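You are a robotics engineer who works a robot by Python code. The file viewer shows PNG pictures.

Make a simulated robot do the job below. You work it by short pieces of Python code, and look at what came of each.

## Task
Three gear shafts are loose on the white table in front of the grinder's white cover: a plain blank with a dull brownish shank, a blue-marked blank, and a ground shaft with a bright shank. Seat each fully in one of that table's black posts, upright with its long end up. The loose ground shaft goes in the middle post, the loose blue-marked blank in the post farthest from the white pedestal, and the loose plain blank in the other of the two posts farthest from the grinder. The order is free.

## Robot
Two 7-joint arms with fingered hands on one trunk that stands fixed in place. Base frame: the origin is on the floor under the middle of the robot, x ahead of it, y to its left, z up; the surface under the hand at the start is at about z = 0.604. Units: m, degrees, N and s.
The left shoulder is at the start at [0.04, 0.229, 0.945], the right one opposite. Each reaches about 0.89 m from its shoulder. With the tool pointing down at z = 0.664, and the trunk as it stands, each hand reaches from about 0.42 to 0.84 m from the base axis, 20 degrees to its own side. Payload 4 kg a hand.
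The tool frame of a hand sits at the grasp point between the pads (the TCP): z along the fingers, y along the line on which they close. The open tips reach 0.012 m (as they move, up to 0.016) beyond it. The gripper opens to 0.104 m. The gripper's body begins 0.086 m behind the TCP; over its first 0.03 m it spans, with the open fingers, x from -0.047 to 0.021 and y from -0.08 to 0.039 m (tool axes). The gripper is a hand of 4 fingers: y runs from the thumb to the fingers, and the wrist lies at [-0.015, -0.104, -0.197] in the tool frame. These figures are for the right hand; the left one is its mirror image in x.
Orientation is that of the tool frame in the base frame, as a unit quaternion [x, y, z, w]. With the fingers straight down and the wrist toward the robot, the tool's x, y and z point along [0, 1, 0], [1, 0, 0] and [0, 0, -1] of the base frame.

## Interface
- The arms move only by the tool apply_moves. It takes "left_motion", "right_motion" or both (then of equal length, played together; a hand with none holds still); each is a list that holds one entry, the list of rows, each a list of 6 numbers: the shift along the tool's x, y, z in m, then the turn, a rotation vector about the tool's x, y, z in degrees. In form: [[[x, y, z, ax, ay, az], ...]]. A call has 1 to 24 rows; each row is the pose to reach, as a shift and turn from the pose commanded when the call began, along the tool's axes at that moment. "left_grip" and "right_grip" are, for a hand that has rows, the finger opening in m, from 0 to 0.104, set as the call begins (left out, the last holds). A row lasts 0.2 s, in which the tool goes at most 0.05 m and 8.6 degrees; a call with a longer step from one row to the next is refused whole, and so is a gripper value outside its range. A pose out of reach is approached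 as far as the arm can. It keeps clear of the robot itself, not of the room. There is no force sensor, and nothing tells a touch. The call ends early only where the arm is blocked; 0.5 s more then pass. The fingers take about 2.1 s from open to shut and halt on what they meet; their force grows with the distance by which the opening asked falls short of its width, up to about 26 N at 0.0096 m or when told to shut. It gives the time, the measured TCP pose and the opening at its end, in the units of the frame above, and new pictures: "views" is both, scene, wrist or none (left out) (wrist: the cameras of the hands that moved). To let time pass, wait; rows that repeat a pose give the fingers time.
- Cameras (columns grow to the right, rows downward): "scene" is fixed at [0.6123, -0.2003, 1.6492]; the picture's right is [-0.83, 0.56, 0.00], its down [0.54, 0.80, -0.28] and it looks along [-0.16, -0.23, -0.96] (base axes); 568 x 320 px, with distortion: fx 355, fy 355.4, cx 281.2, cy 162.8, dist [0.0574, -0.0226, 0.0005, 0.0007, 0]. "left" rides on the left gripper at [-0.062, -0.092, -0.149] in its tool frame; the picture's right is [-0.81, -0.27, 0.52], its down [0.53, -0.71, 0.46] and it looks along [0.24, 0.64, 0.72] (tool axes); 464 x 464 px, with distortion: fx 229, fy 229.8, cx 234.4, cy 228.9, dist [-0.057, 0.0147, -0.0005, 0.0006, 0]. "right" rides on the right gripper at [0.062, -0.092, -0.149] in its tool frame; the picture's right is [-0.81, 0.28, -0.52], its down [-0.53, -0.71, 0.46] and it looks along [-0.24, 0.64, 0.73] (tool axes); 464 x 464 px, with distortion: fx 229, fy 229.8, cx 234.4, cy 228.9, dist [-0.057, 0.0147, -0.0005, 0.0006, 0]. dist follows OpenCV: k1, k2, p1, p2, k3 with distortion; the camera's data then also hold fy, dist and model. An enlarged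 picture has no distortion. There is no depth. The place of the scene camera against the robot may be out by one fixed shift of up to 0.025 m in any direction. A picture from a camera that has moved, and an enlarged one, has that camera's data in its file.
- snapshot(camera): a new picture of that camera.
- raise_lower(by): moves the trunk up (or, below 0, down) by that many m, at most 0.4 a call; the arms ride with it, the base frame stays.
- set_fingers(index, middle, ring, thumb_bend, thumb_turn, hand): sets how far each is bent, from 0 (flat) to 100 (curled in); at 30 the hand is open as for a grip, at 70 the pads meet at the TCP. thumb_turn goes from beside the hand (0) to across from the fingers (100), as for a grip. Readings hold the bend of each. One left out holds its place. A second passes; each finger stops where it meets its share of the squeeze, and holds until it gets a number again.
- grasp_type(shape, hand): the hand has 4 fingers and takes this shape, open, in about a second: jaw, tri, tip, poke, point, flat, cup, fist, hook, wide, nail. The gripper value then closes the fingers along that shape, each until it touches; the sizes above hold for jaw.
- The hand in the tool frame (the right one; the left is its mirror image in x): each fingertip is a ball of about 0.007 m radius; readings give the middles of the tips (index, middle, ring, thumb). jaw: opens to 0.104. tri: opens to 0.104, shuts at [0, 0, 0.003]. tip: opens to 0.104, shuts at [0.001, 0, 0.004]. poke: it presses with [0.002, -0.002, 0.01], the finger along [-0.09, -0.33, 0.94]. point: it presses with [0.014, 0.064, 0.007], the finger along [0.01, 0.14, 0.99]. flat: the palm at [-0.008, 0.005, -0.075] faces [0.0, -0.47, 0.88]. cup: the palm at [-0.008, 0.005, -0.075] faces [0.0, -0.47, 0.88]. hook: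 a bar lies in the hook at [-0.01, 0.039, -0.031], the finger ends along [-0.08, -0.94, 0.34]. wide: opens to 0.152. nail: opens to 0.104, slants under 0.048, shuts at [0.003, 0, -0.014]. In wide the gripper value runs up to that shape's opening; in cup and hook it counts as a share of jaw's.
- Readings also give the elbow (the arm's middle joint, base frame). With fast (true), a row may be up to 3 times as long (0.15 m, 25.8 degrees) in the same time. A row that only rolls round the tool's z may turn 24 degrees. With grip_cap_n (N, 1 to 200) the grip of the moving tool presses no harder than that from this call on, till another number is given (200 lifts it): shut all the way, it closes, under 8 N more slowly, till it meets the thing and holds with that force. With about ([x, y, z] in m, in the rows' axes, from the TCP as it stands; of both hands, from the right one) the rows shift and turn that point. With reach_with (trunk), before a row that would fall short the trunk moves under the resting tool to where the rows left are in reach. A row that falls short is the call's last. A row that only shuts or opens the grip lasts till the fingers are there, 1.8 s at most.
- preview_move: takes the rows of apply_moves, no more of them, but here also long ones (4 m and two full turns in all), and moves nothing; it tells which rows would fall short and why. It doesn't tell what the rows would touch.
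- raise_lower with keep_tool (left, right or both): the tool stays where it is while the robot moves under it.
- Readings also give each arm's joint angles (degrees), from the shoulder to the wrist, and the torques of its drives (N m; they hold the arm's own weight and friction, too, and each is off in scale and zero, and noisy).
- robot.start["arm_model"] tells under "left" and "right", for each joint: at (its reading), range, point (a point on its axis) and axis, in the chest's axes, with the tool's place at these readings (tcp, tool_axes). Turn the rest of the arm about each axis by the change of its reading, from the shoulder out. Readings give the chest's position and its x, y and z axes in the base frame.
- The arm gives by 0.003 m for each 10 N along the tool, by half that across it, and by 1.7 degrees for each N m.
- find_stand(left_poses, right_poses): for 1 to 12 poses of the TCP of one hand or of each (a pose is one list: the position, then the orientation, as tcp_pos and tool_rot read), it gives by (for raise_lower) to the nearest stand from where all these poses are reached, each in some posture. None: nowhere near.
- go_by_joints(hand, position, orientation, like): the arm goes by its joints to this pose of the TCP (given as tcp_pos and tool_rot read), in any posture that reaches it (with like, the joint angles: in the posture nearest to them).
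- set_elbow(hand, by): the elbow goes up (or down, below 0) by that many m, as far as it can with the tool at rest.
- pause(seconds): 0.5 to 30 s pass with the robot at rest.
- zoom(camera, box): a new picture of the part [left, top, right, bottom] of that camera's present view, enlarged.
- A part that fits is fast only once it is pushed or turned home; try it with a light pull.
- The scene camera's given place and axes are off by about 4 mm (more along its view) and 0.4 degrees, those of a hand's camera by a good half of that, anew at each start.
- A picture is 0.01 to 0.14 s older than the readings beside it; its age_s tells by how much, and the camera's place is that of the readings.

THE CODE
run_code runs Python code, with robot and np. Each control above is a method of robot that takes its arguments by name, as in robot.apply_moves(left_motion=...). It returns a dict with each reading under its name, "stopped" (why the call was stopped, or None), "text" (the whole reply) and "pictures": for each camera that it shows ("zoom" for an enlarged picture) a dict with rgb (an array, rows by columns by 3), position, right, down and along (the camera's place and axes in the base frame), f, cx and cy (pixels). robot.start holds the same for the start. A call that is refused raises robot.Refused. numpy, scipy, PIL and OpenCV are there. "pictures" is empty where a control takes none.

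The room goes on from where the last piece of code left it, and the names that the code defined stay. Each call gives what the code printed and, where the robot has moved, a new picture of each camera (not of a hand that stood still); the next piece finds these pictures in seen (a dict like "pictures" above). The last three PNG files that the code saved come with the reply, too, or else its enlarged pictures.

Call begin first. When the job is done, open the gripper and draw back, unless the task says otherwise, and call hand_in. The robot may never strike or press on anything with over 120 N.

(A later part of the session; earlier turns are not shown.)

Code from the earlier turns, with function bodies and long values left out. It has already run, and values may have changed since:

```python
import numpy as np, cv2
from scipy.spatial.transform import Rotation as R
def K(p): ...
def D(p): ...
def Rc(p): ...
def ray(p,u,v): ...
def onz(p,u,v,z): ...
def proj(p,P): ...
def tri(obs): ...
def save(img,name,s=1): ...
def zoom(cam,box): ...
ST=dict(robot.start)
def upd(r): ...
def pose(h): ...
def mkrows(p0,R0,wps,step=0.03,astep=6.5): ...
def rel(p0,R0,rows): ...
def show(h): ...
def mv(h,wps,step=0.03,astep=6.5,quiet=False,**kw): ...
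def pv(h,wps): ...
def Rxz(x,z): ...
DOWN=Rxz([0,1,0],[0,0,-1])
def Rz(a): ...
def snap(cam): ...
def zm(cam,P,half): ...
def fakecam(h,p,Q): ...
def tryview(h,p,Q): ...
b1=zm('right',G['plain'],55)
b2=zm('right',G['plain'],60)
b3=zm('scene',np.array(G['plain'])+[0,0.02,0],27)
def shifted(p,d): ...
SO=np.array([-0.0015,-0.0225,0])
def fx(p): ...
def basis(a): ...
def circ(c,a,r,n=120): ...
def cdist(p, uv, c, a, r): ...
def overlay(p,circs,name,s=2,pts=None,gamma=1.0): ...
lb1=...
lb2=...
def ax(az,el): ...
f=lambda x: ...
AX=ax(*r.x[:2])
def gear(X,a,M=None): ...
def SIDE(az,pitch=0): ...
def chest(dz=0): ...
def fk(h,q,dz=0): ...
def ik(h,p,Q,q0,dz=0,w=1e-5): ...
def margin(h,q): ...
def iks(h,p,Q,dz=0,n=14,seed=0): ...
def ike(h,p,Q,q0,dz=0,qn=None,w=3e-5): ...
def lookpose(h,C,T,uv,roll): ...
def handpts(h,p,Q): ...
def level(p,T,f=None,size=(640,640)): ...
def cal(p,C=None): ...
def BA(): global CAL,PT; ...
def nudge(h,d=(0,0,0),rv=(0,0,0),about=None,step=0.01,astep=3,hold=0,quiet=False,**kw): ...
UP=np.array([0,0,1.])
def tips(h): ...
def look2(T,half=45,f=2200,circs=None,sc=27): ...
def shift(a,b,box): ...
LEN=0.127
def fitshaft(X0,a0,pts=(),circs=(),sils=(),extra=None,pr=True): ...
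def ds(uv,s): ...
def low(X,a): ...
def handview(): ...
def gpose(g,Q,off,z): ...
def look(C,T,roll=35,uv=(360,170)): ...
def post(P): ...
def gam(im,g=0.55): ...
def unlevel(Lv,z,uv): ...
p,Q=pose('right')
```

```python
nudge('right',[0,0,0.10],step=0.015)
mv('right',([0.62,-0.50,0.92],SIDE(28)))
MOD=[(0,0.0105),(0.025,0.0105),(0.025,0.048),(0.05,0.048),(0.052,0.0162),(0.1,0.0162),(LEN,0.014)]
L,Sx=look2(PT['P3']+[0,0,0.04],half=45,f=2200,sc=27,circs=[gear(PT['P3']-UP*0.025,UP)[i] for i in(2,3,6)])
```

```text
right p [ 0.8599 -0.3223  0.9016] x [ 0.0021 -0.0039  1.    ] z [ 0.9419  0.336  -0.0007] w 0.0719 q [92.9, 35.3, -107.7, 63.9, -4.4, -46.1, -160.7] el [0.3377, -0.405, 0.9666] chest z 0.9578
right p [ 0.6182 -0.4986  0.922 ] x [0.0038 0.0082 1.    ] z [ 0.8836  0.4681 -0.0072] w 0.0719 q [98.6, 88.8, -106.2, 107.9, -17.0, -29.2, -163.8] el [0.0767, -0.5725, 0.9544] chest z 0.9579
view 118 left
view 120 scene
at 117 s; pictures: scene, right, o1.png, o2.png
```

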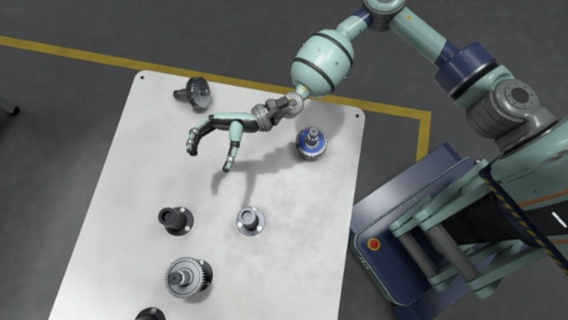

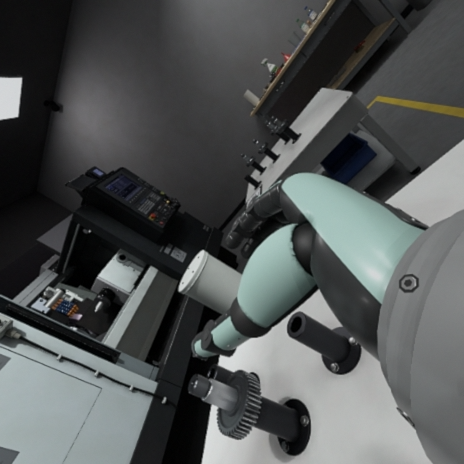

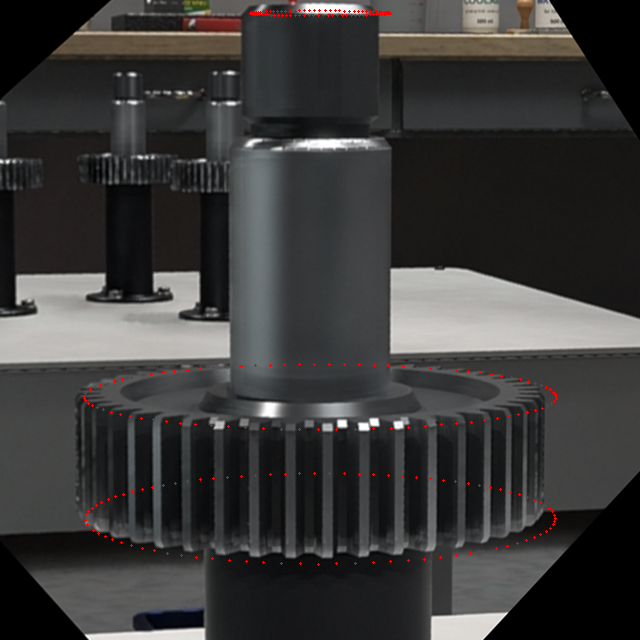

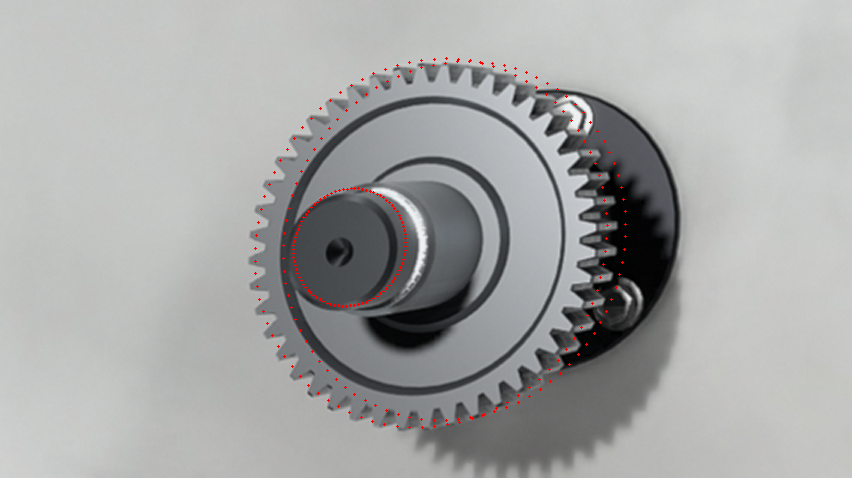

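```python
cb1,cb2,cb3=cal(b1),cal(b2),cal(b3)
Xp,ap=fitshaft(PT['pl'],AX,pts=[(cb1,0,(183,320)),(cb2,0,(299,351)),(cb3,0,(358,123))],
  circs=[(cb1,0.025,0.048,lb1),(cb2,0.025,0.048,lb2),(cb2,LEN,0.014,[(274,38),(310,18),(343,40)]),(cb3,LEN,0.014,[(148,137),(160,115),(162,163)])],
  sils=[(cb2,0.0162,[(262,100),(351,105)]),(cb3,0.0162,[(215,104),(212,168)])])
print(low(Xp,ap));Gc=Xp+ap*0.0375;print('gear centre',Gc)
sc=cal(snap('scene'));E1=onz(sc,150,71.5,0.604);E2=onz(sc,355,108.5,0.604);ed=(E1-E2)/np.linalg.norm(E1-E2);en=np.array([-ed[1],ed[0],0]);print(E1,E2,en,'edge dist',(Gc-E1)@en)
def seq(wps,q0,dz=0):
    q=np.array(q0,float)
    for p,Q in wps:
        q,e=ike('right',p,Q,q,dz);P=fk('right',q,dz)[2];print(np.round(p,3),q.round(0),'e %.3f'%e,'m',round(margin('right',q)),'el',P[3].round(2),'wr',P[5].round(2))
    return q
G1=np.array([0.57,-0.70,0.656]);G2=np.array([0.53,-0.63,0.656])
w=[(Gc,SIDE(-42,32)),((Gc+G1)/2,SIDE(-20,32)),(G1,SIDE(0,32)),(G2,SIDE(20,32)),(G2,SIDE(40,32))]
for q0 in([60,60,-90,70,10,-70,-150],[60,60,-60,70,0,-70,150],[60,40,-60,70,150,70,0]):
    print(q0);seq(w,q0)
```

```text
stub [ 0.5083 -0.7698  0.6649] axis [ 0.681  -0.6187 -0.3918] tilt 113.1 az -42 res [ 0.3 -0.5 -1.1  0.2 -0.   1.2  0.2  0.2 -0.1 -0.6 -1.8  0.1  2.8  0.6 -2.  -1.7 -0.2 -0.8 -1.  -0.6 -0.2  0.2 -0.7 -2.2 -1.   0.2  0.4  0.8  0.
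  1.4  0.5  0.1 -0.6 -0.  -0.5 -0.7  0.2 -0.3  0.1  0.8  0.5  0.8  0.9  0.2]
[0.6553, 0.6455, 0.611, 0.6012, 0.6297, 0.6109, 0.6023]
gear centre [ 0.5338 -0.793   0.6502]
[ 0.6244 -0.9762  0.604 ] [ 0.1423 -0.4923  0.604 ] [0.7084 0.7058 0.    ] edge dist 0.06510368024037093
[60, 60, -90, 70, 10, -70, -150]
[ 0.534 -0.793  0.65 ] [  84.   61. -127.   57.   35.  -62. -171.] e 0.000 m 1 el [ 0.22 -0.52  0.92] wr [ 0.47 -0.6   0.74]
[ 0.552 -0.747  0.653] [  87.   71. -127.   73.   16.  -51. -171.] e 0.000 m 1 el [ 0.17 -0.55  0.93] wr [ 0.42 -0.59  0.74]
[ 0.57  -0.7    0.656] [  87.   77. -125.   78.    0.  -36. -171.] e 0.000 m 1 el [ 0.14 -0.56  0.93] wr [ 0.39 -0.6   0.75]
[ 0.53  -0.63   0.656] [  49.   88.  -85.   90.  -22.  -23. -167.] e 0.000 m 5 el [ 0.07 -0.57  0.93] wr [ 0.33 -0.59  0.75]
[ 0.53  -0.63   0.656] [  52.   86.  -88.   75. -131.  -15.  -67.] e 0.000 m 33 el [ 0.08 -0.57  0.93] wr [ 0.33 -0.66  0.75]
[60, 60, -60, 70, 0, -70, 150]
[ 0.534 -0.793  0.65 ] [ 36.  24.  35.  57. -52. -53. 125.] e 0.000 m 47 el [ 0.24 -0.39  0.72] wr [ 0.47 -0.6   0.74]
[ 0.552 -0.747  0.653] [ 29.  18.  44.  73. -26. -43.  88.] e 0.000 m 41 el [ 0.21 -0.36  0.69] wr [ 0.42 -0.59  0.74]
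[ 0.57  -0.7    0.656] [ 18.  26.  35.  78.   6. -43.  73.] e 0.000 m 49 el [ 0.16 -0.4   0.68] wr [ 0.39 -0.6   0.75]
[ 0.53  -0.63   0.656] [  1.  31.  34.  90.  38. -44.  57.] e 0.000 m 54 el [ 0.07 -0.42  0.67] wr [ 0.33 -0.59  0.75]
[ 0.53  -0.63   0.656] [  5.  40.  34.  75.  72. -51.  23.] e 0.000 m 63 el [ 0.09 -0.46  0.71] wr [ 0.33 -0.66  0.75]
[60, 40, -60, 70, 150, 70, 0]
[ 0.534 -0.793  0.65 ] [ 50.  13.  66.  57. 101.  35. -67.] e 0.000 m 36 el [ 0.3  -0.33  0.76] wr [ 0.47 -0.6   0.74]
[ 0.552 -0.747  0.653] [  33.   15.   51.   73.  153.   40. -100.] e 0.000 m 11 el [ 0.23 -0.34  0.69] wr [ 0.42 -0.59  0.74]
[ 0.57  -0.7    0.656] [  64.    4.   90.   77.  163.   44. -171.] e 0.026 m 1 el [ 0.35 -0.29  0.81] wr [ 0.42 -0.59  0.77]
[ 0.53  -0.63   0.656] [  58.   -0.   81.   91.  163.   69. -171.] e 0.066 m 1 el [ 0.33 -0.26  0.78] wr [ 0.38 -0.57  0.81]
[ 0.53  -0.63   0.656] [  59.   10.   77.   79.  163.   83. -171.] e 0.103 m 1 el [ 0.33 -0.32  0.79] wr [ 0.4  -0.63  0.83]
at 117 s; pictures: none, as the robot has not moved
```

```python
def RIM(az,pitch,roll=180): return SIDE(az,pitch)*R.from_euler('z',roll,degrees=True)
G2=np.array([0.52,-0.61,0.656])
for roll in(180,-150,-130,-40):
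    w=[(Gc+[-0.08,0.07,0.10],RIM(-42,35,roll)),(Gc,RIM(-42,35,roll)),(np.array([0.56,-0.72,0.656]),RIM(-20,35,roll)),(G2,RIM(15,35,roll))]
    print('roll',roll,'x',w[0][1].apply([1,0,0]),'y',w[0][1].apply([0,1,0]));seq(w,[60,80,-50,70,90,-40,-30] if roll!=-40 else [50,70,-50,60,10,-60,120])
def FACE(az,tilt):  # tilt>0: fingers point forward
    return Rz(az)*R.from_euler('y',-tilt,degrees=True)*DOWN
print(FACE(0,30).apply([0,0,1]))
seq([([0.535,-0.606,0.682],FACE(15,-22)),([0.50,-0.615,0.686],FACE(15,10)),([0.455,-0.627,0.667],FACE(15,50))],[45,107,-39,93,95,-59,13])
```

```text
roll 180 x [-0.4263  0.3838 -0.8192] y [ 0.6691  0.7431 -0.    ]
[ 0.454 -0.723  0.75 ] [ 108.  105. -116.   85.  128.  -26. -115.] e 0.000 m 31 el [-0.02 -0.57  0.93] wr [ 0.27 -0.7   0.88]
[ 0.534 -0.793  0.65 ] [  31.   53.   23.   35.   82.  -57. -138.] e 0.000 m 33 el [ 0.17 -0.51  0.8 ] wr [ 0.35 -0.77  0.78]
[ 0.56  -0.72   0.656] [  44.   53.   13.   22.   87.  -75. -155.] e 0.001 m 17 el [ 0.2  -0.51  0.84] wr [ 0.38 -0.77  0.78]
[ 0.52  -0.61   0.656] [  43.   56.   -7.   26.  104.  -99. -169.] e 0.001 m 3 el [ 0.2  -0.51  0.84] wr [ 0.4  -0.75  0.78]
roll -150 x [-0.0346  0.704  -0.7094] y [0.7926 0.4517 0.4096]
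[ 0.454 -0.723  0.75 ] [ 32. 105. -71.  91.  89.  26. -33.] e 0.000 m 42 el [ 0.01 -0.57  1.02] wr [ 0.25 -0.67  0.83]
[ 0.534 -0.793  0.65 ] [ 21.  71. -34.  45.  11.  26.  20.] e 0.000 m 43 el [ 0.11 -0.55  0.85] wr [ 0.33 -0.74  0.73]
[ 0.56  -0.72   0.656] [ 31.  66. -37.  36. -11.  50.  30.] e 0.000 m 34 el [ 0.14 -0.54  0.84] wr [ 0.35 -0.75  0.74]
[ 0.52  -0.61   0.656] [ 44.  65. -58.  28. -10.  85.  23.] e 0.000 m 26 el [ 0.17 -0.53  0.85] wr [ 0.37 -0.75  0.74]
roll -130 x [ 0.2386  0.816  -0.5265] y [0.7566 0.1837 0.6275]
[ 0.454 -0.723  0.75 ] [ 28. 104. -71.  95. 115.  38. -42.] e 0.000 m 43 el [ 0.02 -0.57  1.01] wr [ 0.25 -0.65  0.81]
[ 0.534 -0.793  0.65 ] [ 11.  68. -23.  51.  46.  20.  -1.] e 0.000 m 49 el [ 0.09 -0.54  0.83] wr [ 0.33 -0.72  0.71]
[ 0.56  -0.72   0.656] [ 20.  68. -31.  46.  12.  38.  29.] e 0.000 m 44 el [ 0.11 -0.54  0.83] wr [ 0.34 -0.72  0.71]
[ 0.52  -0.61   0.656] [ 28.  67. -42.  39.  -3.  74.  36.] e 0.000 m 37 el [ 0.13 -0.54  0.83] wr [ 0.35 -0.74  0.71]
roll -40 x [0.7566 0.1837 0.6275] y [-0.2386 -0.816   0.5265]
[ 0.454 -0.723  0.75 ] [ -0.  89. -26. 103.  -2. -81. 154.] e 0.000 m 18 el [ 0.07 -0.57  0.94] wr [ 0.35 -0.53  0.8 ]
[ 0.534 -0.793  0.65 ] [ 20.  34.  19.  62. -50. -41. 114.] e 0.000 m 57 el [ 0.16 -0.43  0.71] wr [ 0.43 -0.6   0.7 ]
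[ 0.56  -0.72   0.656] [ 15.  25.  33.  76. -17. -23.  68.] e 0.000 m 48 el [ 0.14 -0.39  0.67] wr [ 0.39 -0.58  0.7 ]
[ 0.52  -0.61   0.656] [ -1.  26.  39.  88.  70. -33.  -8.] e 0.000 m 49 el [ 0.06 -0.4   0.66] wr [ 0.3 -0.6  0.7]
[ 0.5    0.    -0.866]
[ 0.535 -0.606  0.682] [ 72.  63. -69.  50.  88. -76. -30.] e 0.000 m 39 el [ 0.22 -0.52  0.91] wr [ 0.52 -0.63  0.9 ]
[ 0.5   -0.615  0.686] [  2.  71.   6.  77.  97. -54. -38.] e 0.000 m 61 el [ 0.07 -0.56  0.85] wr [ 0.37 -0.67  0.86]
[ 0.455 -0.627  0.667] [  3.  33.  52.  73. 100. -70. -77.] e 0.000 m 45 el [ 0.07 -0.44  0.68] wr [ 0.25 -0.7   0.71]
at 117 s; pictures: none, as the robot has not moved
```

```python
upd(robot.grasp_type(shape='jaw',hand='right'))
r=upd(robot.go_by_joints(hand='right',position=[0.46,-0.62,0.92],orientation=FACE(-30,0).as_quat().tolist(),like=[45,107,-39,93,95,-59,13]));print(r['stopped']);show('right')
p,Q=look([0.62,-0.03,0.86],[0.5,-0.77,0.66]);pv('left',(p,Q))
q,e=ike('left',p,Q,ST['left_joint angles']);print(q,e)
```

```text
None
right p [ 0.4588 -0.6193  0.9197] x [0.5    0.866  0.0013] z [-0.0047  0.0042 -1.    ] w 0.0987 q [95.9, 89.3, -66.5, 93.4, 72.1, -87.1, 30.0] el [0.0706, -0.5742, 0.9658] chest z 0.9503
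left tcp [ 0.7052 -0.1922  0.8309] minz 0.7713121644877834
left hand would fall short: row 1 (row 1: the arm is stretched; short by 0.011 m and 3.0 degrees; no clear posture reaches the last pose from here; it does with the tool turned by [17.0, -15.0, 20.0] degrees about the base axes; with reach_with the robot looks for a place from which the rows are in reach)
left fingertips at the last pose, as now bent (base frame): [[0.694, -0.239, 0.859], [0.71, -0.239, 0.864], [0.725, -0.236, 0.873], [0.716, -0.149, 0.787]]
[  81.4597  -15.1506  -38.051    11.8294  112.365   -59.0532 -100.5973] 0.010383155480069982
at 123 s; pictures: scene, right
```

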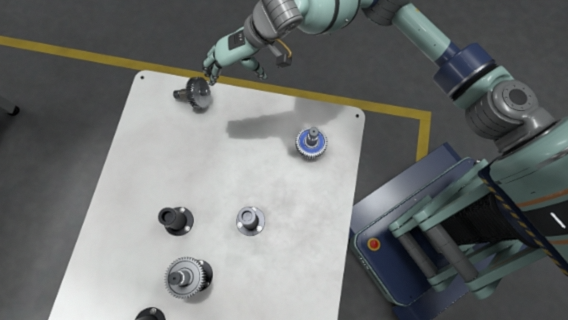

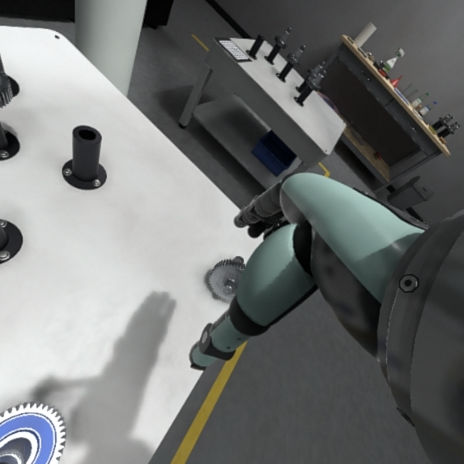

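```python
upd(robot.raise_lower(by=-0.04));show('right');show('left')
p,Q=look([0.52,-0.06,0.84],[0.5,-0.77,0.66]);pv('left',(p,Q));mv('left',(p,Q))
az0=np.degrees(np.arctan2(ap[1],ap[0]));dv=np.array([np.cos(np.radians(az0)),np.sin(np.radians(az0)),0]);nv=np.cross(UP,dv);print(az0,dv,nv)
Gc=np.array([Gc[0],Gc[1],0.653])
T0=Gc+0.012*dv+0.0025*nv+UP*0.0325;print(T0)
pv('right',[(T0+UP*0.08,FACE(az0,0)),(T0,FACE(az0,0)),(T0-0.03*dv,FACE(az0,0)),(T0-0.09*dv-UP*0.015,FACE(az0,45))])
```

```text
right p [ 0.4601 -0.6195  0.8809] x [0.5   0.866 0.002] z [-0.002   0.0035 -1.    ] w 0.0987 q [93.4, 89.2, -64.0, 93.4, 72.0, -87.1, 30.0] el [0.0721, -0.5737, 0.9293] chest z 0.9115
left p [ 0.7496 -0.0224  0.7485] x [0.6509 0.7035 0.2855] z [ 0.666  -0.3486 -0.6595] w 0.1037 q [58.9, 18.4, -53.0, 76.0, 47.6, -20.5, -11.1] el [0.3364, 0.3136, 0.7537] chest z 0.9115
left tcp [ 0.6259 -0.2098  0.8127] minz 0.7526246834484321
every row is in reach
left fingertips at the last pose, as now bent (base frame): [[0.62, -0.259, 0.843], [0.636, -0.257, 0.848], [0.651, -0.252, 0.857], [0.631, -0.168, 0.77]]
left p [ 0.6275 -0.2127  0.8104] x [0.9343 0.1923 0.3001] z [ 0.3531 -0.6136 -0.7063] w 0.1037 q [71.8, 4.8, -62.0, 69.8, 98.6, -32.5, -53.2] el [0.373, 0.2333, 0.8193] chest z 0.9115
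-42.25345354702917 [ 0.7402 -0.6724  0.    ] [ 0.6724  0.7402 -0.    ]
[ 0.5444 -0.7992  0.6855]
every row is in reach
right fingertips at the last pose, as now bent (base frame): [[0.515, -0.764, 0.71], [0.503, -0.778, 0.709], [0.491, -0.788, 0.711], [0.448, -0.712, 0.626]]
at 127 s; pictures: scene, right, left
```

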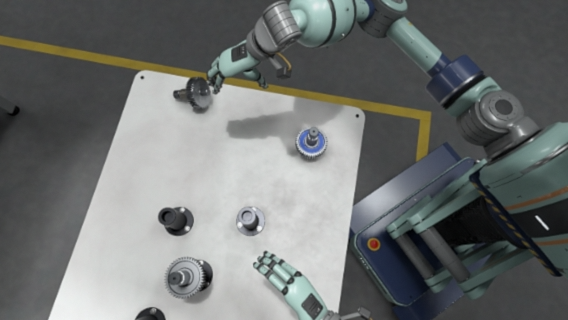

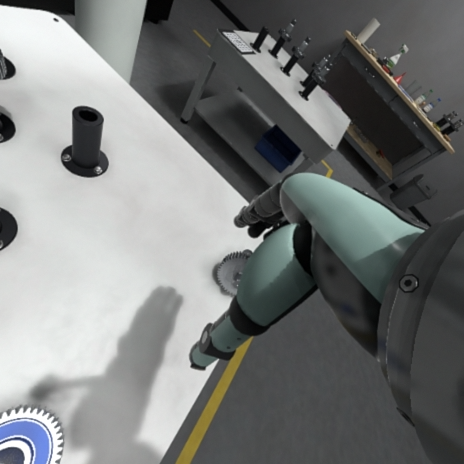

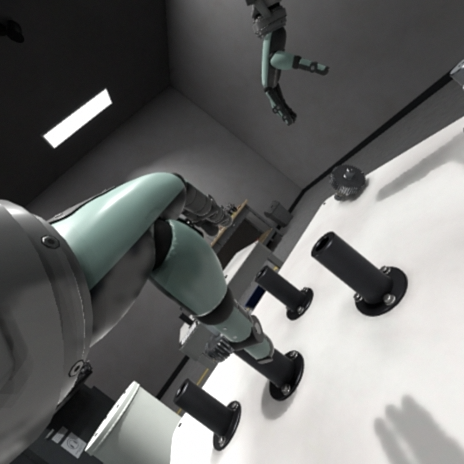

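```python
Xp=Gc-ap*0.0375
mv('right',(T0+UP*0.08,FACE(az0,0)),right_grip=0.046)
mv('right',(T0+UP*0.035,FACE(az0,0)),step=0.01)
print(tips('right'),ST['right_fingertips'])
def look3(T,circs=None,half=39,f=2600,rbox=(170,190,310,330),sc=27):
    f1=zm('left',T,half);f2=zm('scene',np.array(T)-SO,sc);f3=zoom('right',rbox);f3['cam']='right'
    L=level(cal(f1),T,f,(560,560));tp=tips('right')
    overlay(L,circs or [],'o1.png',s=1,pts=tp,gamma=0.7);overlay(cal(f2),circs or [],'o2.png',s=1.5,pts=tp,gamma=0.7);overlay(cal(f3),circs or [],'o3.png',s=1.5,pts=tp,gamma=0.7)
    return L,cal(f2),cal(f3)
L,Sx,Rx=look3(Gc+UP*0.02,[gear(Xp,ap)[i] for i in(0,2,3,6)])
```

```text
right p [ 0.545  -0.8012  0.765 ] x [ 0.6737  0.739  -0.0002] z [-0.0034  0.0029 -1.    ] w 0.0455 q [89.8, 62.5, -64.6, 24.8, 65.7, -62.9, 2.7] el [0.2241, -0.5204, 0.9229] chest z 0.9115
right p [ 0.5432 -0.7976  0.7193] x [ 0.6718  0.7408 -0.0018] z [-0.0018 -0.0008 -1.    ] w 0.0455 q [80.3, 66.1, -63.0, 32.5, 68.2, -58.8, 7.8] el [0.2037, -0.5336, 0.896] chest z 0.9115
[[ 0.5702 -0.8135  0.7146]
 [ 0.5582 -0.8259  0.7154]
 [ 0.5479 -0.8383  0.7186]
 [ 0.5213 -0.7769  0.7168]] [[0.0064, 0.0307, 0.0047], [-0.0109, 0.0301, 0.0039], [-0.027, 0.0308, 0.0007], [0.0006, -0.0301, 0.0025]]
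view 123 left
view 125 scene
at 131 s; pictures: scene, right, o1.png, o2.png, o3.png
```

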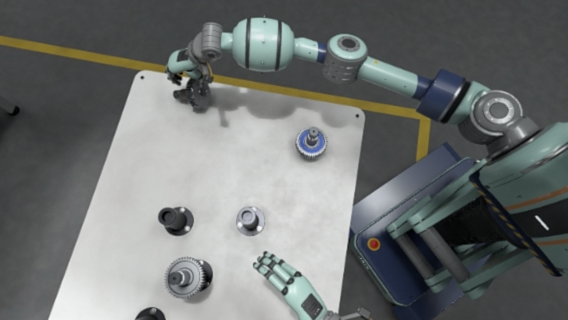

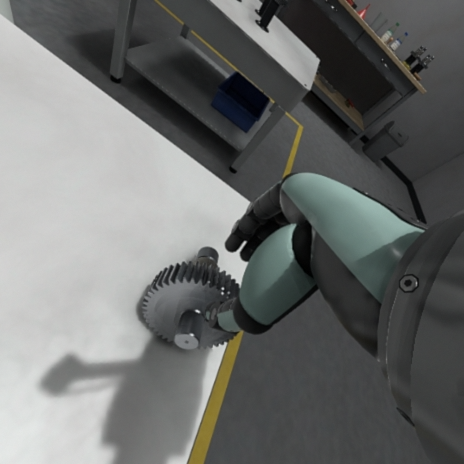

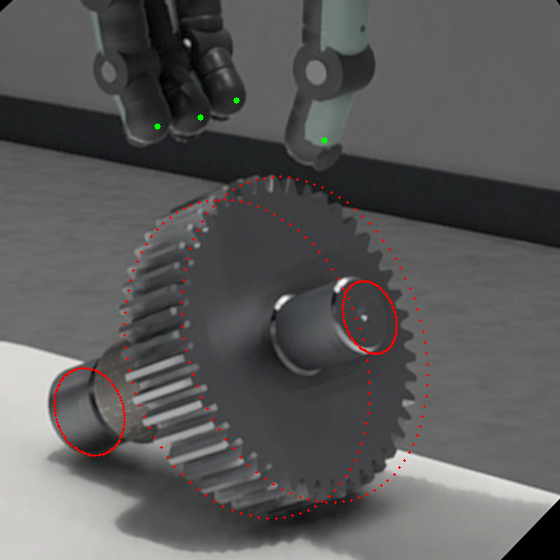

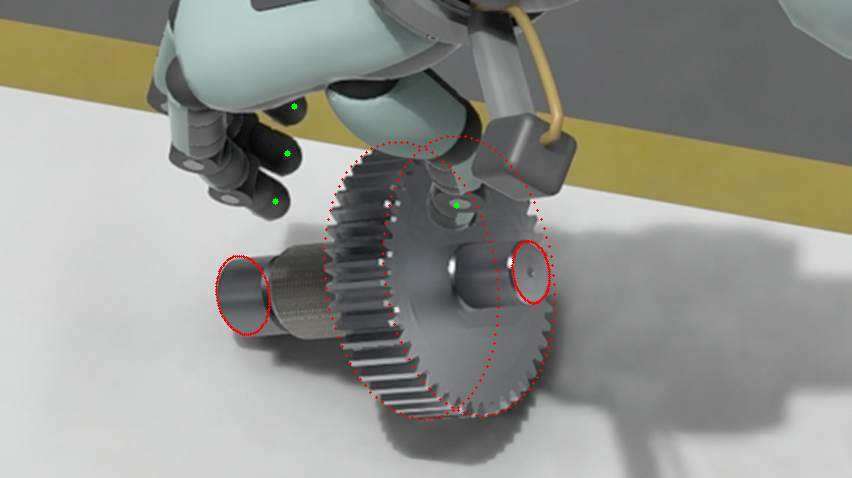

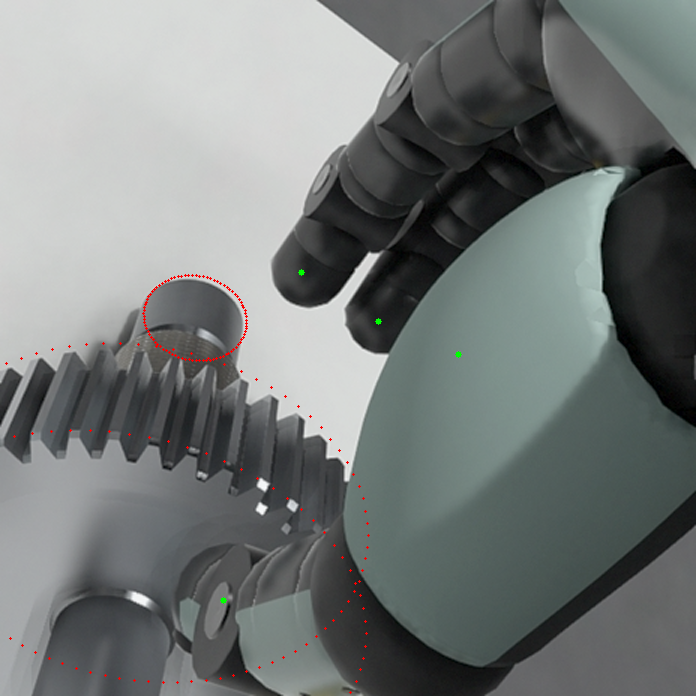

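```python
p,Q=pose('right');d=T0+0.002*dv-p
nudge('right',[d[0],d[1],-0.010],step=0.005,hold=2,right_grip=0.040)
p,Q=pose('right');d=T0+0.002*dv-p
nudge('right',d,step=0.004)
print((tips('right')-Gc)@np.array([dv,nv,UP]).T)
L,Sx,Rx=look3(Gc+UP*0.02,[gear(Xp,ap)[i] for i in(0,2,3,6)])
```

```text
right p [ 0.5473 -0.801   0.7096] x [ 0.6704  0.742  -0.0008] z [ 0.0008 -0.0018 -1.    ] w 0.0383 q [80.2, 64.0, -62.5, 28.0, 68.7, -57.3, 5.2] el [0.2149, -0.526, 0.8968] chest z 0.9115
right p [ 0.546  -0.8018  0.6861] x [ 0.6704  0.742  -0.0008] z [ 0.0008 -0.0018 -1.    ] w 0.0381 q [76.7, 63.8, -61.5, 27.8, 69.9, -54.8, 5.3] el [0.2164, -0.5237, 0.8838] chest z 0.9115
[[ 0.042   0.0079  0.0295]
 [ 0.0414 -0.0092  0.0286]
 [ 0.0433 -0.0258  0.0327]
 [-0.0129  0.0025  0.0296]]
view 127 left
view 129 scene
at 134 s; pictures: scene, right, o1.png, o2.png, o3.png
```

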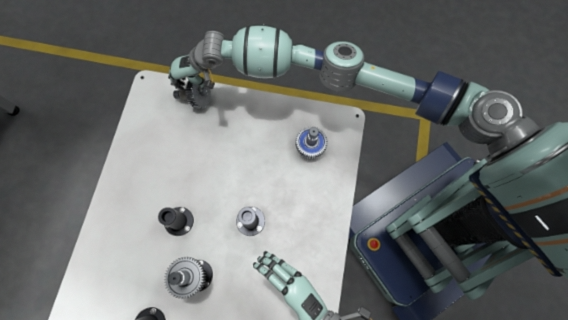

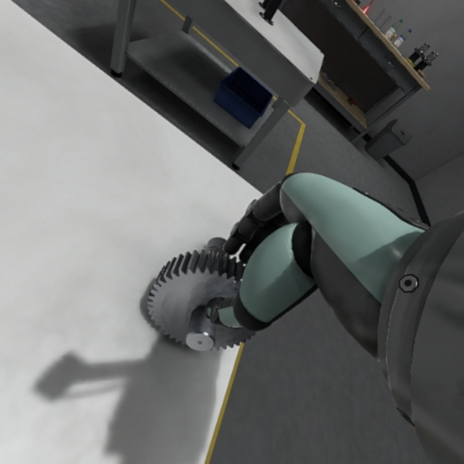

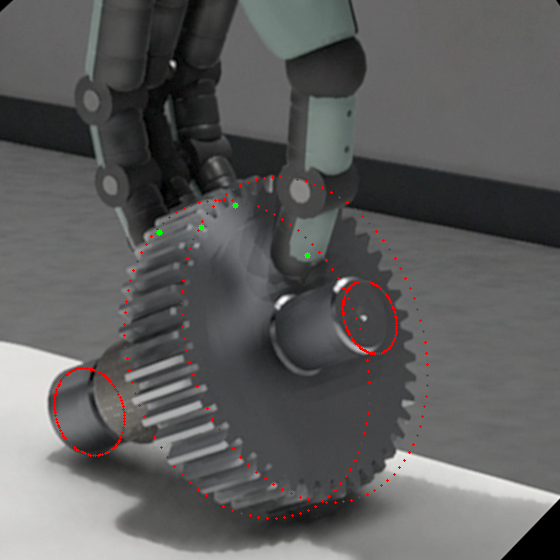

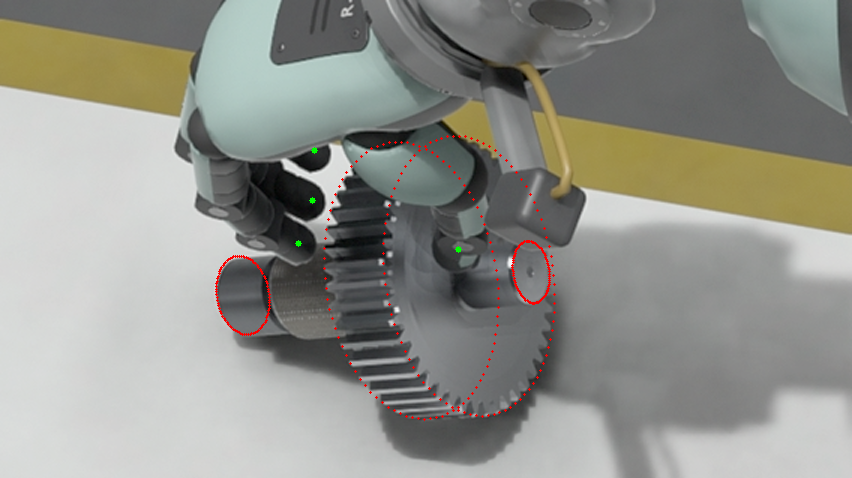

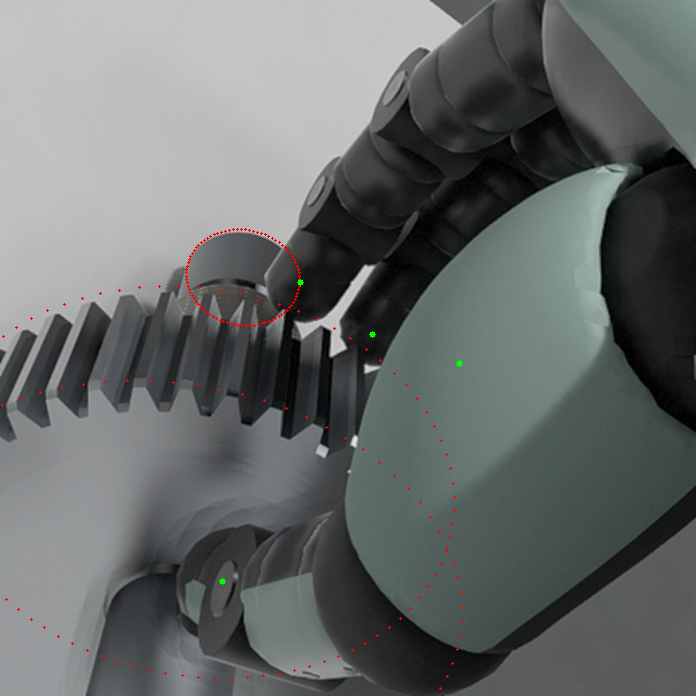

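```python
nudge('right',-0.002*dv-UP*0.0015,step=0.003)
nudge('right',hold=8,right_grip=0.0,grip_cap_n=7)
print((tips('right')-Gc)@np.array([dv,nv,UP]).T,ST['right_bend'])
L,Sx,Rx=look3(Gc+UP*0.02,[gear(Xp,ap)[i] for i in(0,2,3,6)])
```

```text
right p [ 0.5429 -0.7999  0.6861] x [ 0.6718  0.7408 -0.0008] z [ 0.0008 -0.0018 -1.    ] w 0.0382 q [75.3, 65.2, -61.6, 30.8, 69.9, -54.8, 7.3] el [0.2066, -0.5279, 0.8833] chest z 0.9115
right p [ 0.5431 -0.7996  0.6857] x [0.6704 0.742  0.0018] z [ 0.0018  0.0008 -1.    ] w 0.0227 q [75.5, 65.0, -61.5, 30.4, 70.0, -55.0, 6.9] el [0.2084, -0.53, 0.8852] chest z 0.9115
[[ 0.0305  0.0073  0.0292]
 [ 0.0303 -0.0098  0.028 ]
 [ 0.0313 -0.0265  0.0326]
 [-0.0073  0.0018  0.0297]] [61.0, 61.0, 60.0, 61.0, 100.0]
view 131 left
view 133 scene
at 137 s; pictures: scene, right, o1.png, o2.png, o3.png
```

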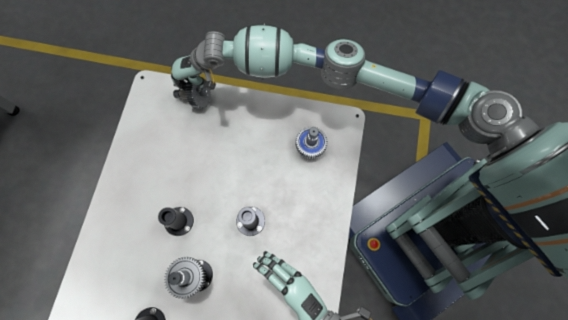

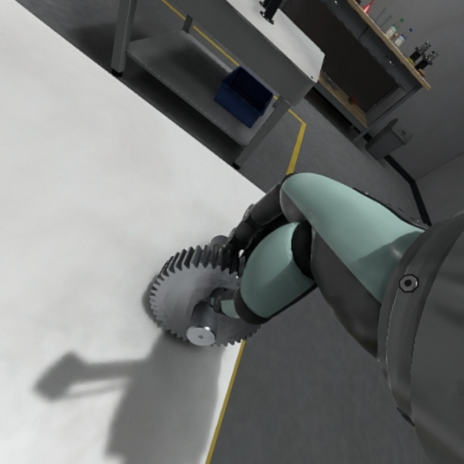

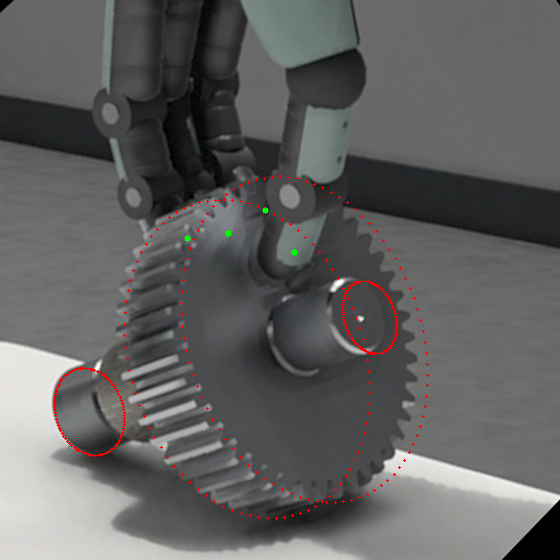

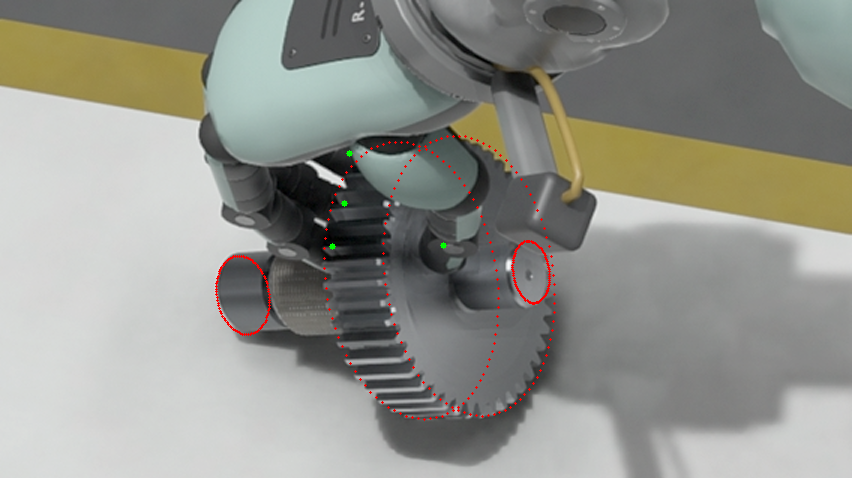

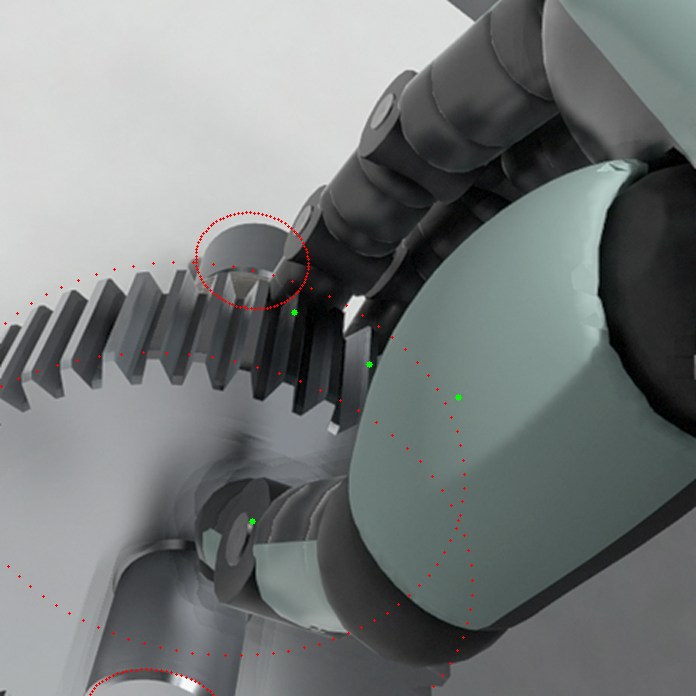

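```python
def rot_about(P,C,deg): return C+R.from_rotvec(-nv*np.radians(deg)).apply(P-C)   # long end rises
C0=Gc-0.0078*dv-0.0477*UP
print(rot_about(Xp+ap*LEN,C0,23))
nudge('right',-0.016*dv+UP*0.002,step=0.002)
print((tips('right')-Gc)@np.array([dv,nv,UP]).T,ST['right_bend'])
def flipped(deg):
    X,T=rot_about(Xp,C0,min(deg,23)),rot_about(Xp+ap,C0,min(deg,23))
    if deg>23:
        C1=C0-0.024*dv;X,T=rot_about(X,C1,deg-23),rot_about(T,C1,deg-23)
    return X,T-X
L,Sx,Rx=look3(Gc+UP*0.02,[gear(*flipped(11.5))[i] for i in(0,2,3,6)])
```

```text
[ 0.5858 -0.8402  0.6522]
right p [ 0.5321 -0.7891  0.6859] x [ 0.6704  0.742  -0.0008] z [ 0.0008 -0.0018 -1.    ] w 0.0223 q [71.3, 71.2, -61.9, 43.0, 69.8, -55.8, 14.9] el [0.1736, -0.5487, 0.8828] chest z 0.9115
[[ 0.0138  0.0082  0.0287]
 [ 0.0142 -0.0092  0.0284]
 [ 0.0157 -0.0262  0.0329]
 [-0.0224  0.0015  0.0292]] [62.0, 62.0, 61.0, 62.0, 100.0]
view 135 left
view 137 scene
at 139 s; pictures: scene, right, o1.png, o2.png, o3.png
```

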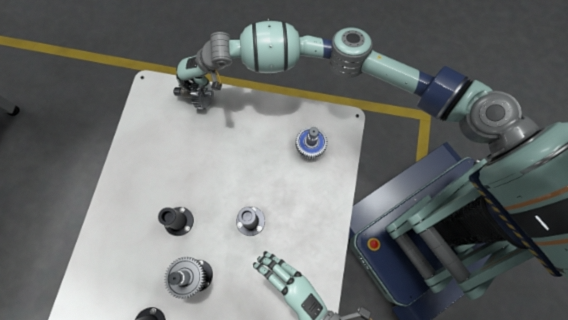

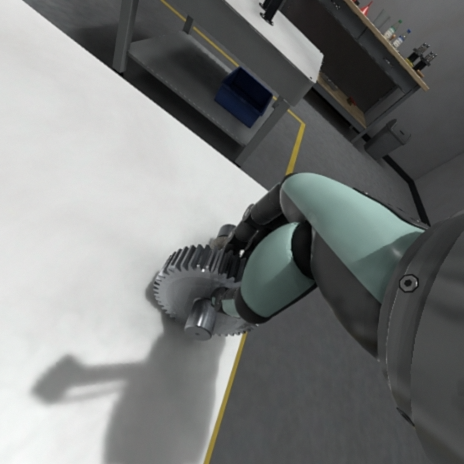

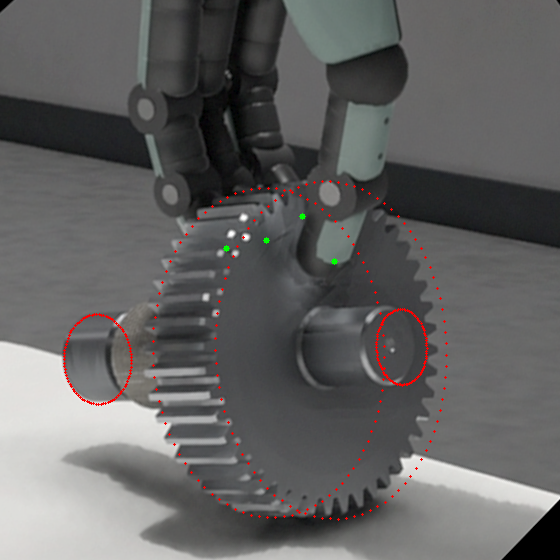

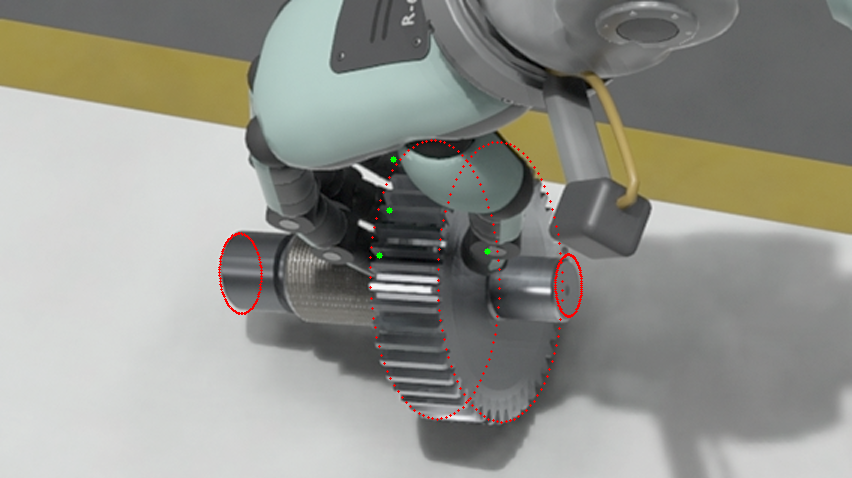

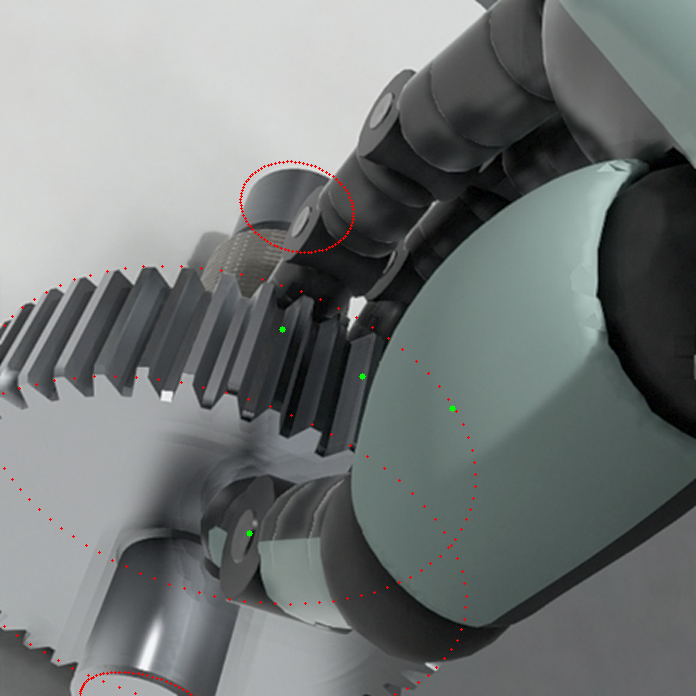

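```python
nudge('right',-0.0158*dv+UP*0.0005,step=0.002)
print((tips('right')-Gc)@np.array([dv,nv,UP]).T,ST['right_bend'])
C1=C0-0.024*dv
def arc(C,deg,k,n):
    p,Q=pose('right');M=p+Q.apply([0,0,0.0035]);rows=[]
    for i in range(1,n+1):
        Qi=R.from_rotvec(-nv*np.radians(deg*k*i/n))*Q;rows.append((rot_about(M,C,deg*i/n)-Qi.apply([0,0,0.0035]),Qi))
    return rel(p,Q,rows)
r=upd(robot.apply_moves(right_motion=[arc(C1,20,0.85,12)],right_grip=0.0,grip_cap_n=12));print(r['stopped']);show('right')
print((tips('right')-Gc)@np.array([dv,nv,UP]).T,ST['right_bend'])
L,Sx,Rx=look3(Gc+UP*0.02-0.02*dv,[gear(*flipped(43))[i] for i in(0,2,3,6)])
```

```text
right p [ 0.5211 -0.7797  0.6871] x [0.6704 0.742  0.0018] z [ 0.0018  0.0008 -1.    ] w 0.021 q [68.4, 75.6, -62.3, 51.4, 70.0, -55.8, 20.1] el [0.15, -0.5565, 0.8853] chest z 0.9115
[[-0.0017  0.007   0.0302]
 [-0.0013 -0.0094  0.0304]
 [-0.0011 -0.0258  0.0342]
 [-0.0369  0.0011  0.0304]] [63.0, 63.0, 63.0, 62.0, 100.0]
None
right p [ 0.499  -0.7584  0.6874] x [ 0.6695  0.7428 -0.0024] z [ 0.2227 -0.2037 -0.9534] w 0.0207 q [56.2, 91.5, -68.0, 80.4, 48.1, -36.3, 57.8] el [0.0621, -0.5715, 0.9104] chest z 0.9115
[[-0.0304  0.0077  0.0358]
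 [-0.0317 -0.0085  0.036 ]
 [-0.0332 -0.0253  0.0401]
 [-0.0644  0.0028  0.0266]] [61.0, 62.0, 63.0, 62.0, 100.0]
view 139 left
view 141 scene
at 144 s; pictures: scene, right, o1.png, o2.png, o3.png
```

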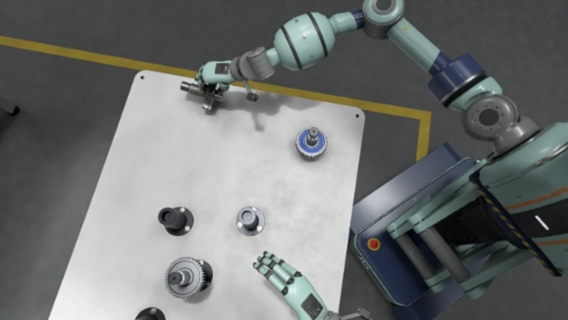

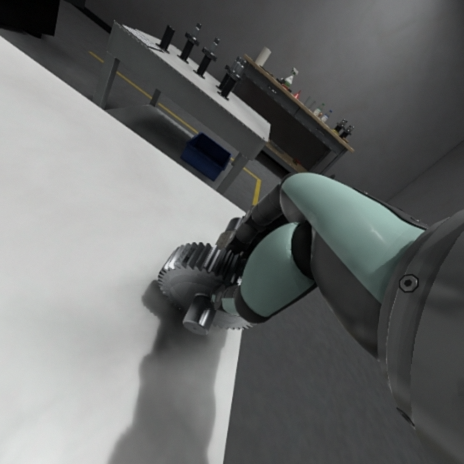

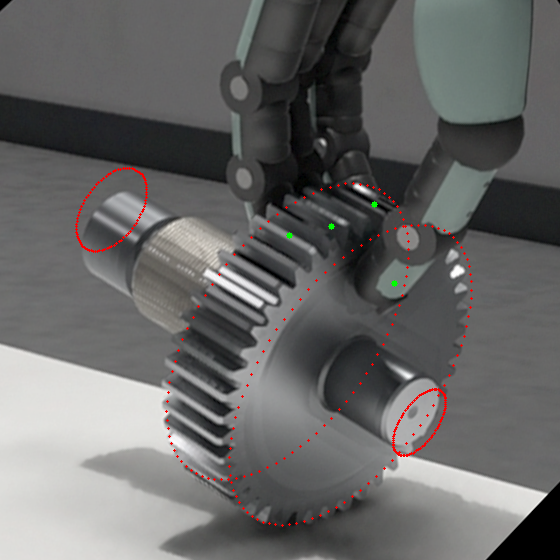

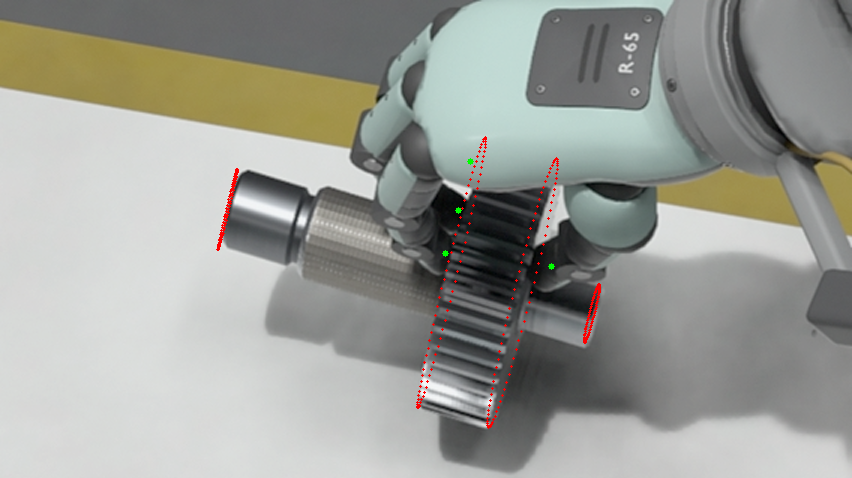

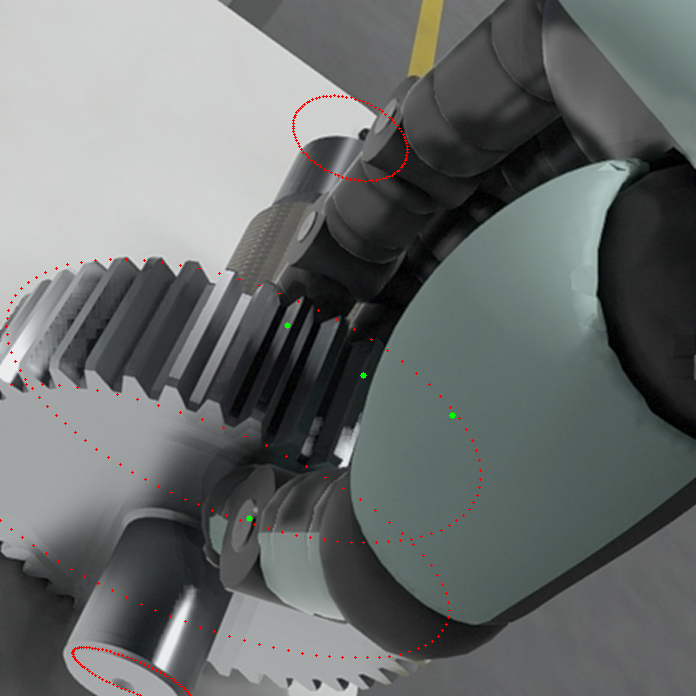

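```python
print(robot.preview_move(right_motion=[arc(C1,38,0.8,12)])['text'])
r=upd(robot.apply_moves(right_motion=[arc(C1,22,0.85,14)],right_grip=0.0,grip_cap_n=16));print(r['stopped']);show('right')
print((tips('right')-Gc)@np.array([dv,nv,UP]).T,ST['right_bend'])
L,Sx,Rx=look3(Gc+UP*0.01-0.04*dv,[gear(*flipped(63))[i] for i in(0,2,3,6)])
```

```text
every row is in reach
right fingertips at the last pose, as now bent (base frame): [[0.479, -0.734, 0.67], [0.468, -0.745, 0.669], [0.455, -0.755, 0.672], [0.458, -0.721, 0.645]]
None
right p [ 0.4779 -0.7376  0.678 ] x [ 0.6675  0.7445 -0.0052] z [ 0.4388 -0.3991 -0.8051] w 0.0202 q [52.2, 97.5, -80.3, 95.7, -7.4, -38.7, 115.5] el [0.03, -0.5725, 0.9232] chest z 0.9115
[[-0.0648  0.0085  0.032 ]
 [-0.063  -0.0075  0.0313]
 [-0.0663 -0.0233  0.0336]
 [-0.0919  0.0038  0.0111]] [64.0, 64.0, 64.0, 62.0, 100.0]
view 143 left
view 145 scene
at 147 s; pictures: scene, right, o1.png, o2.png, o3.png
```

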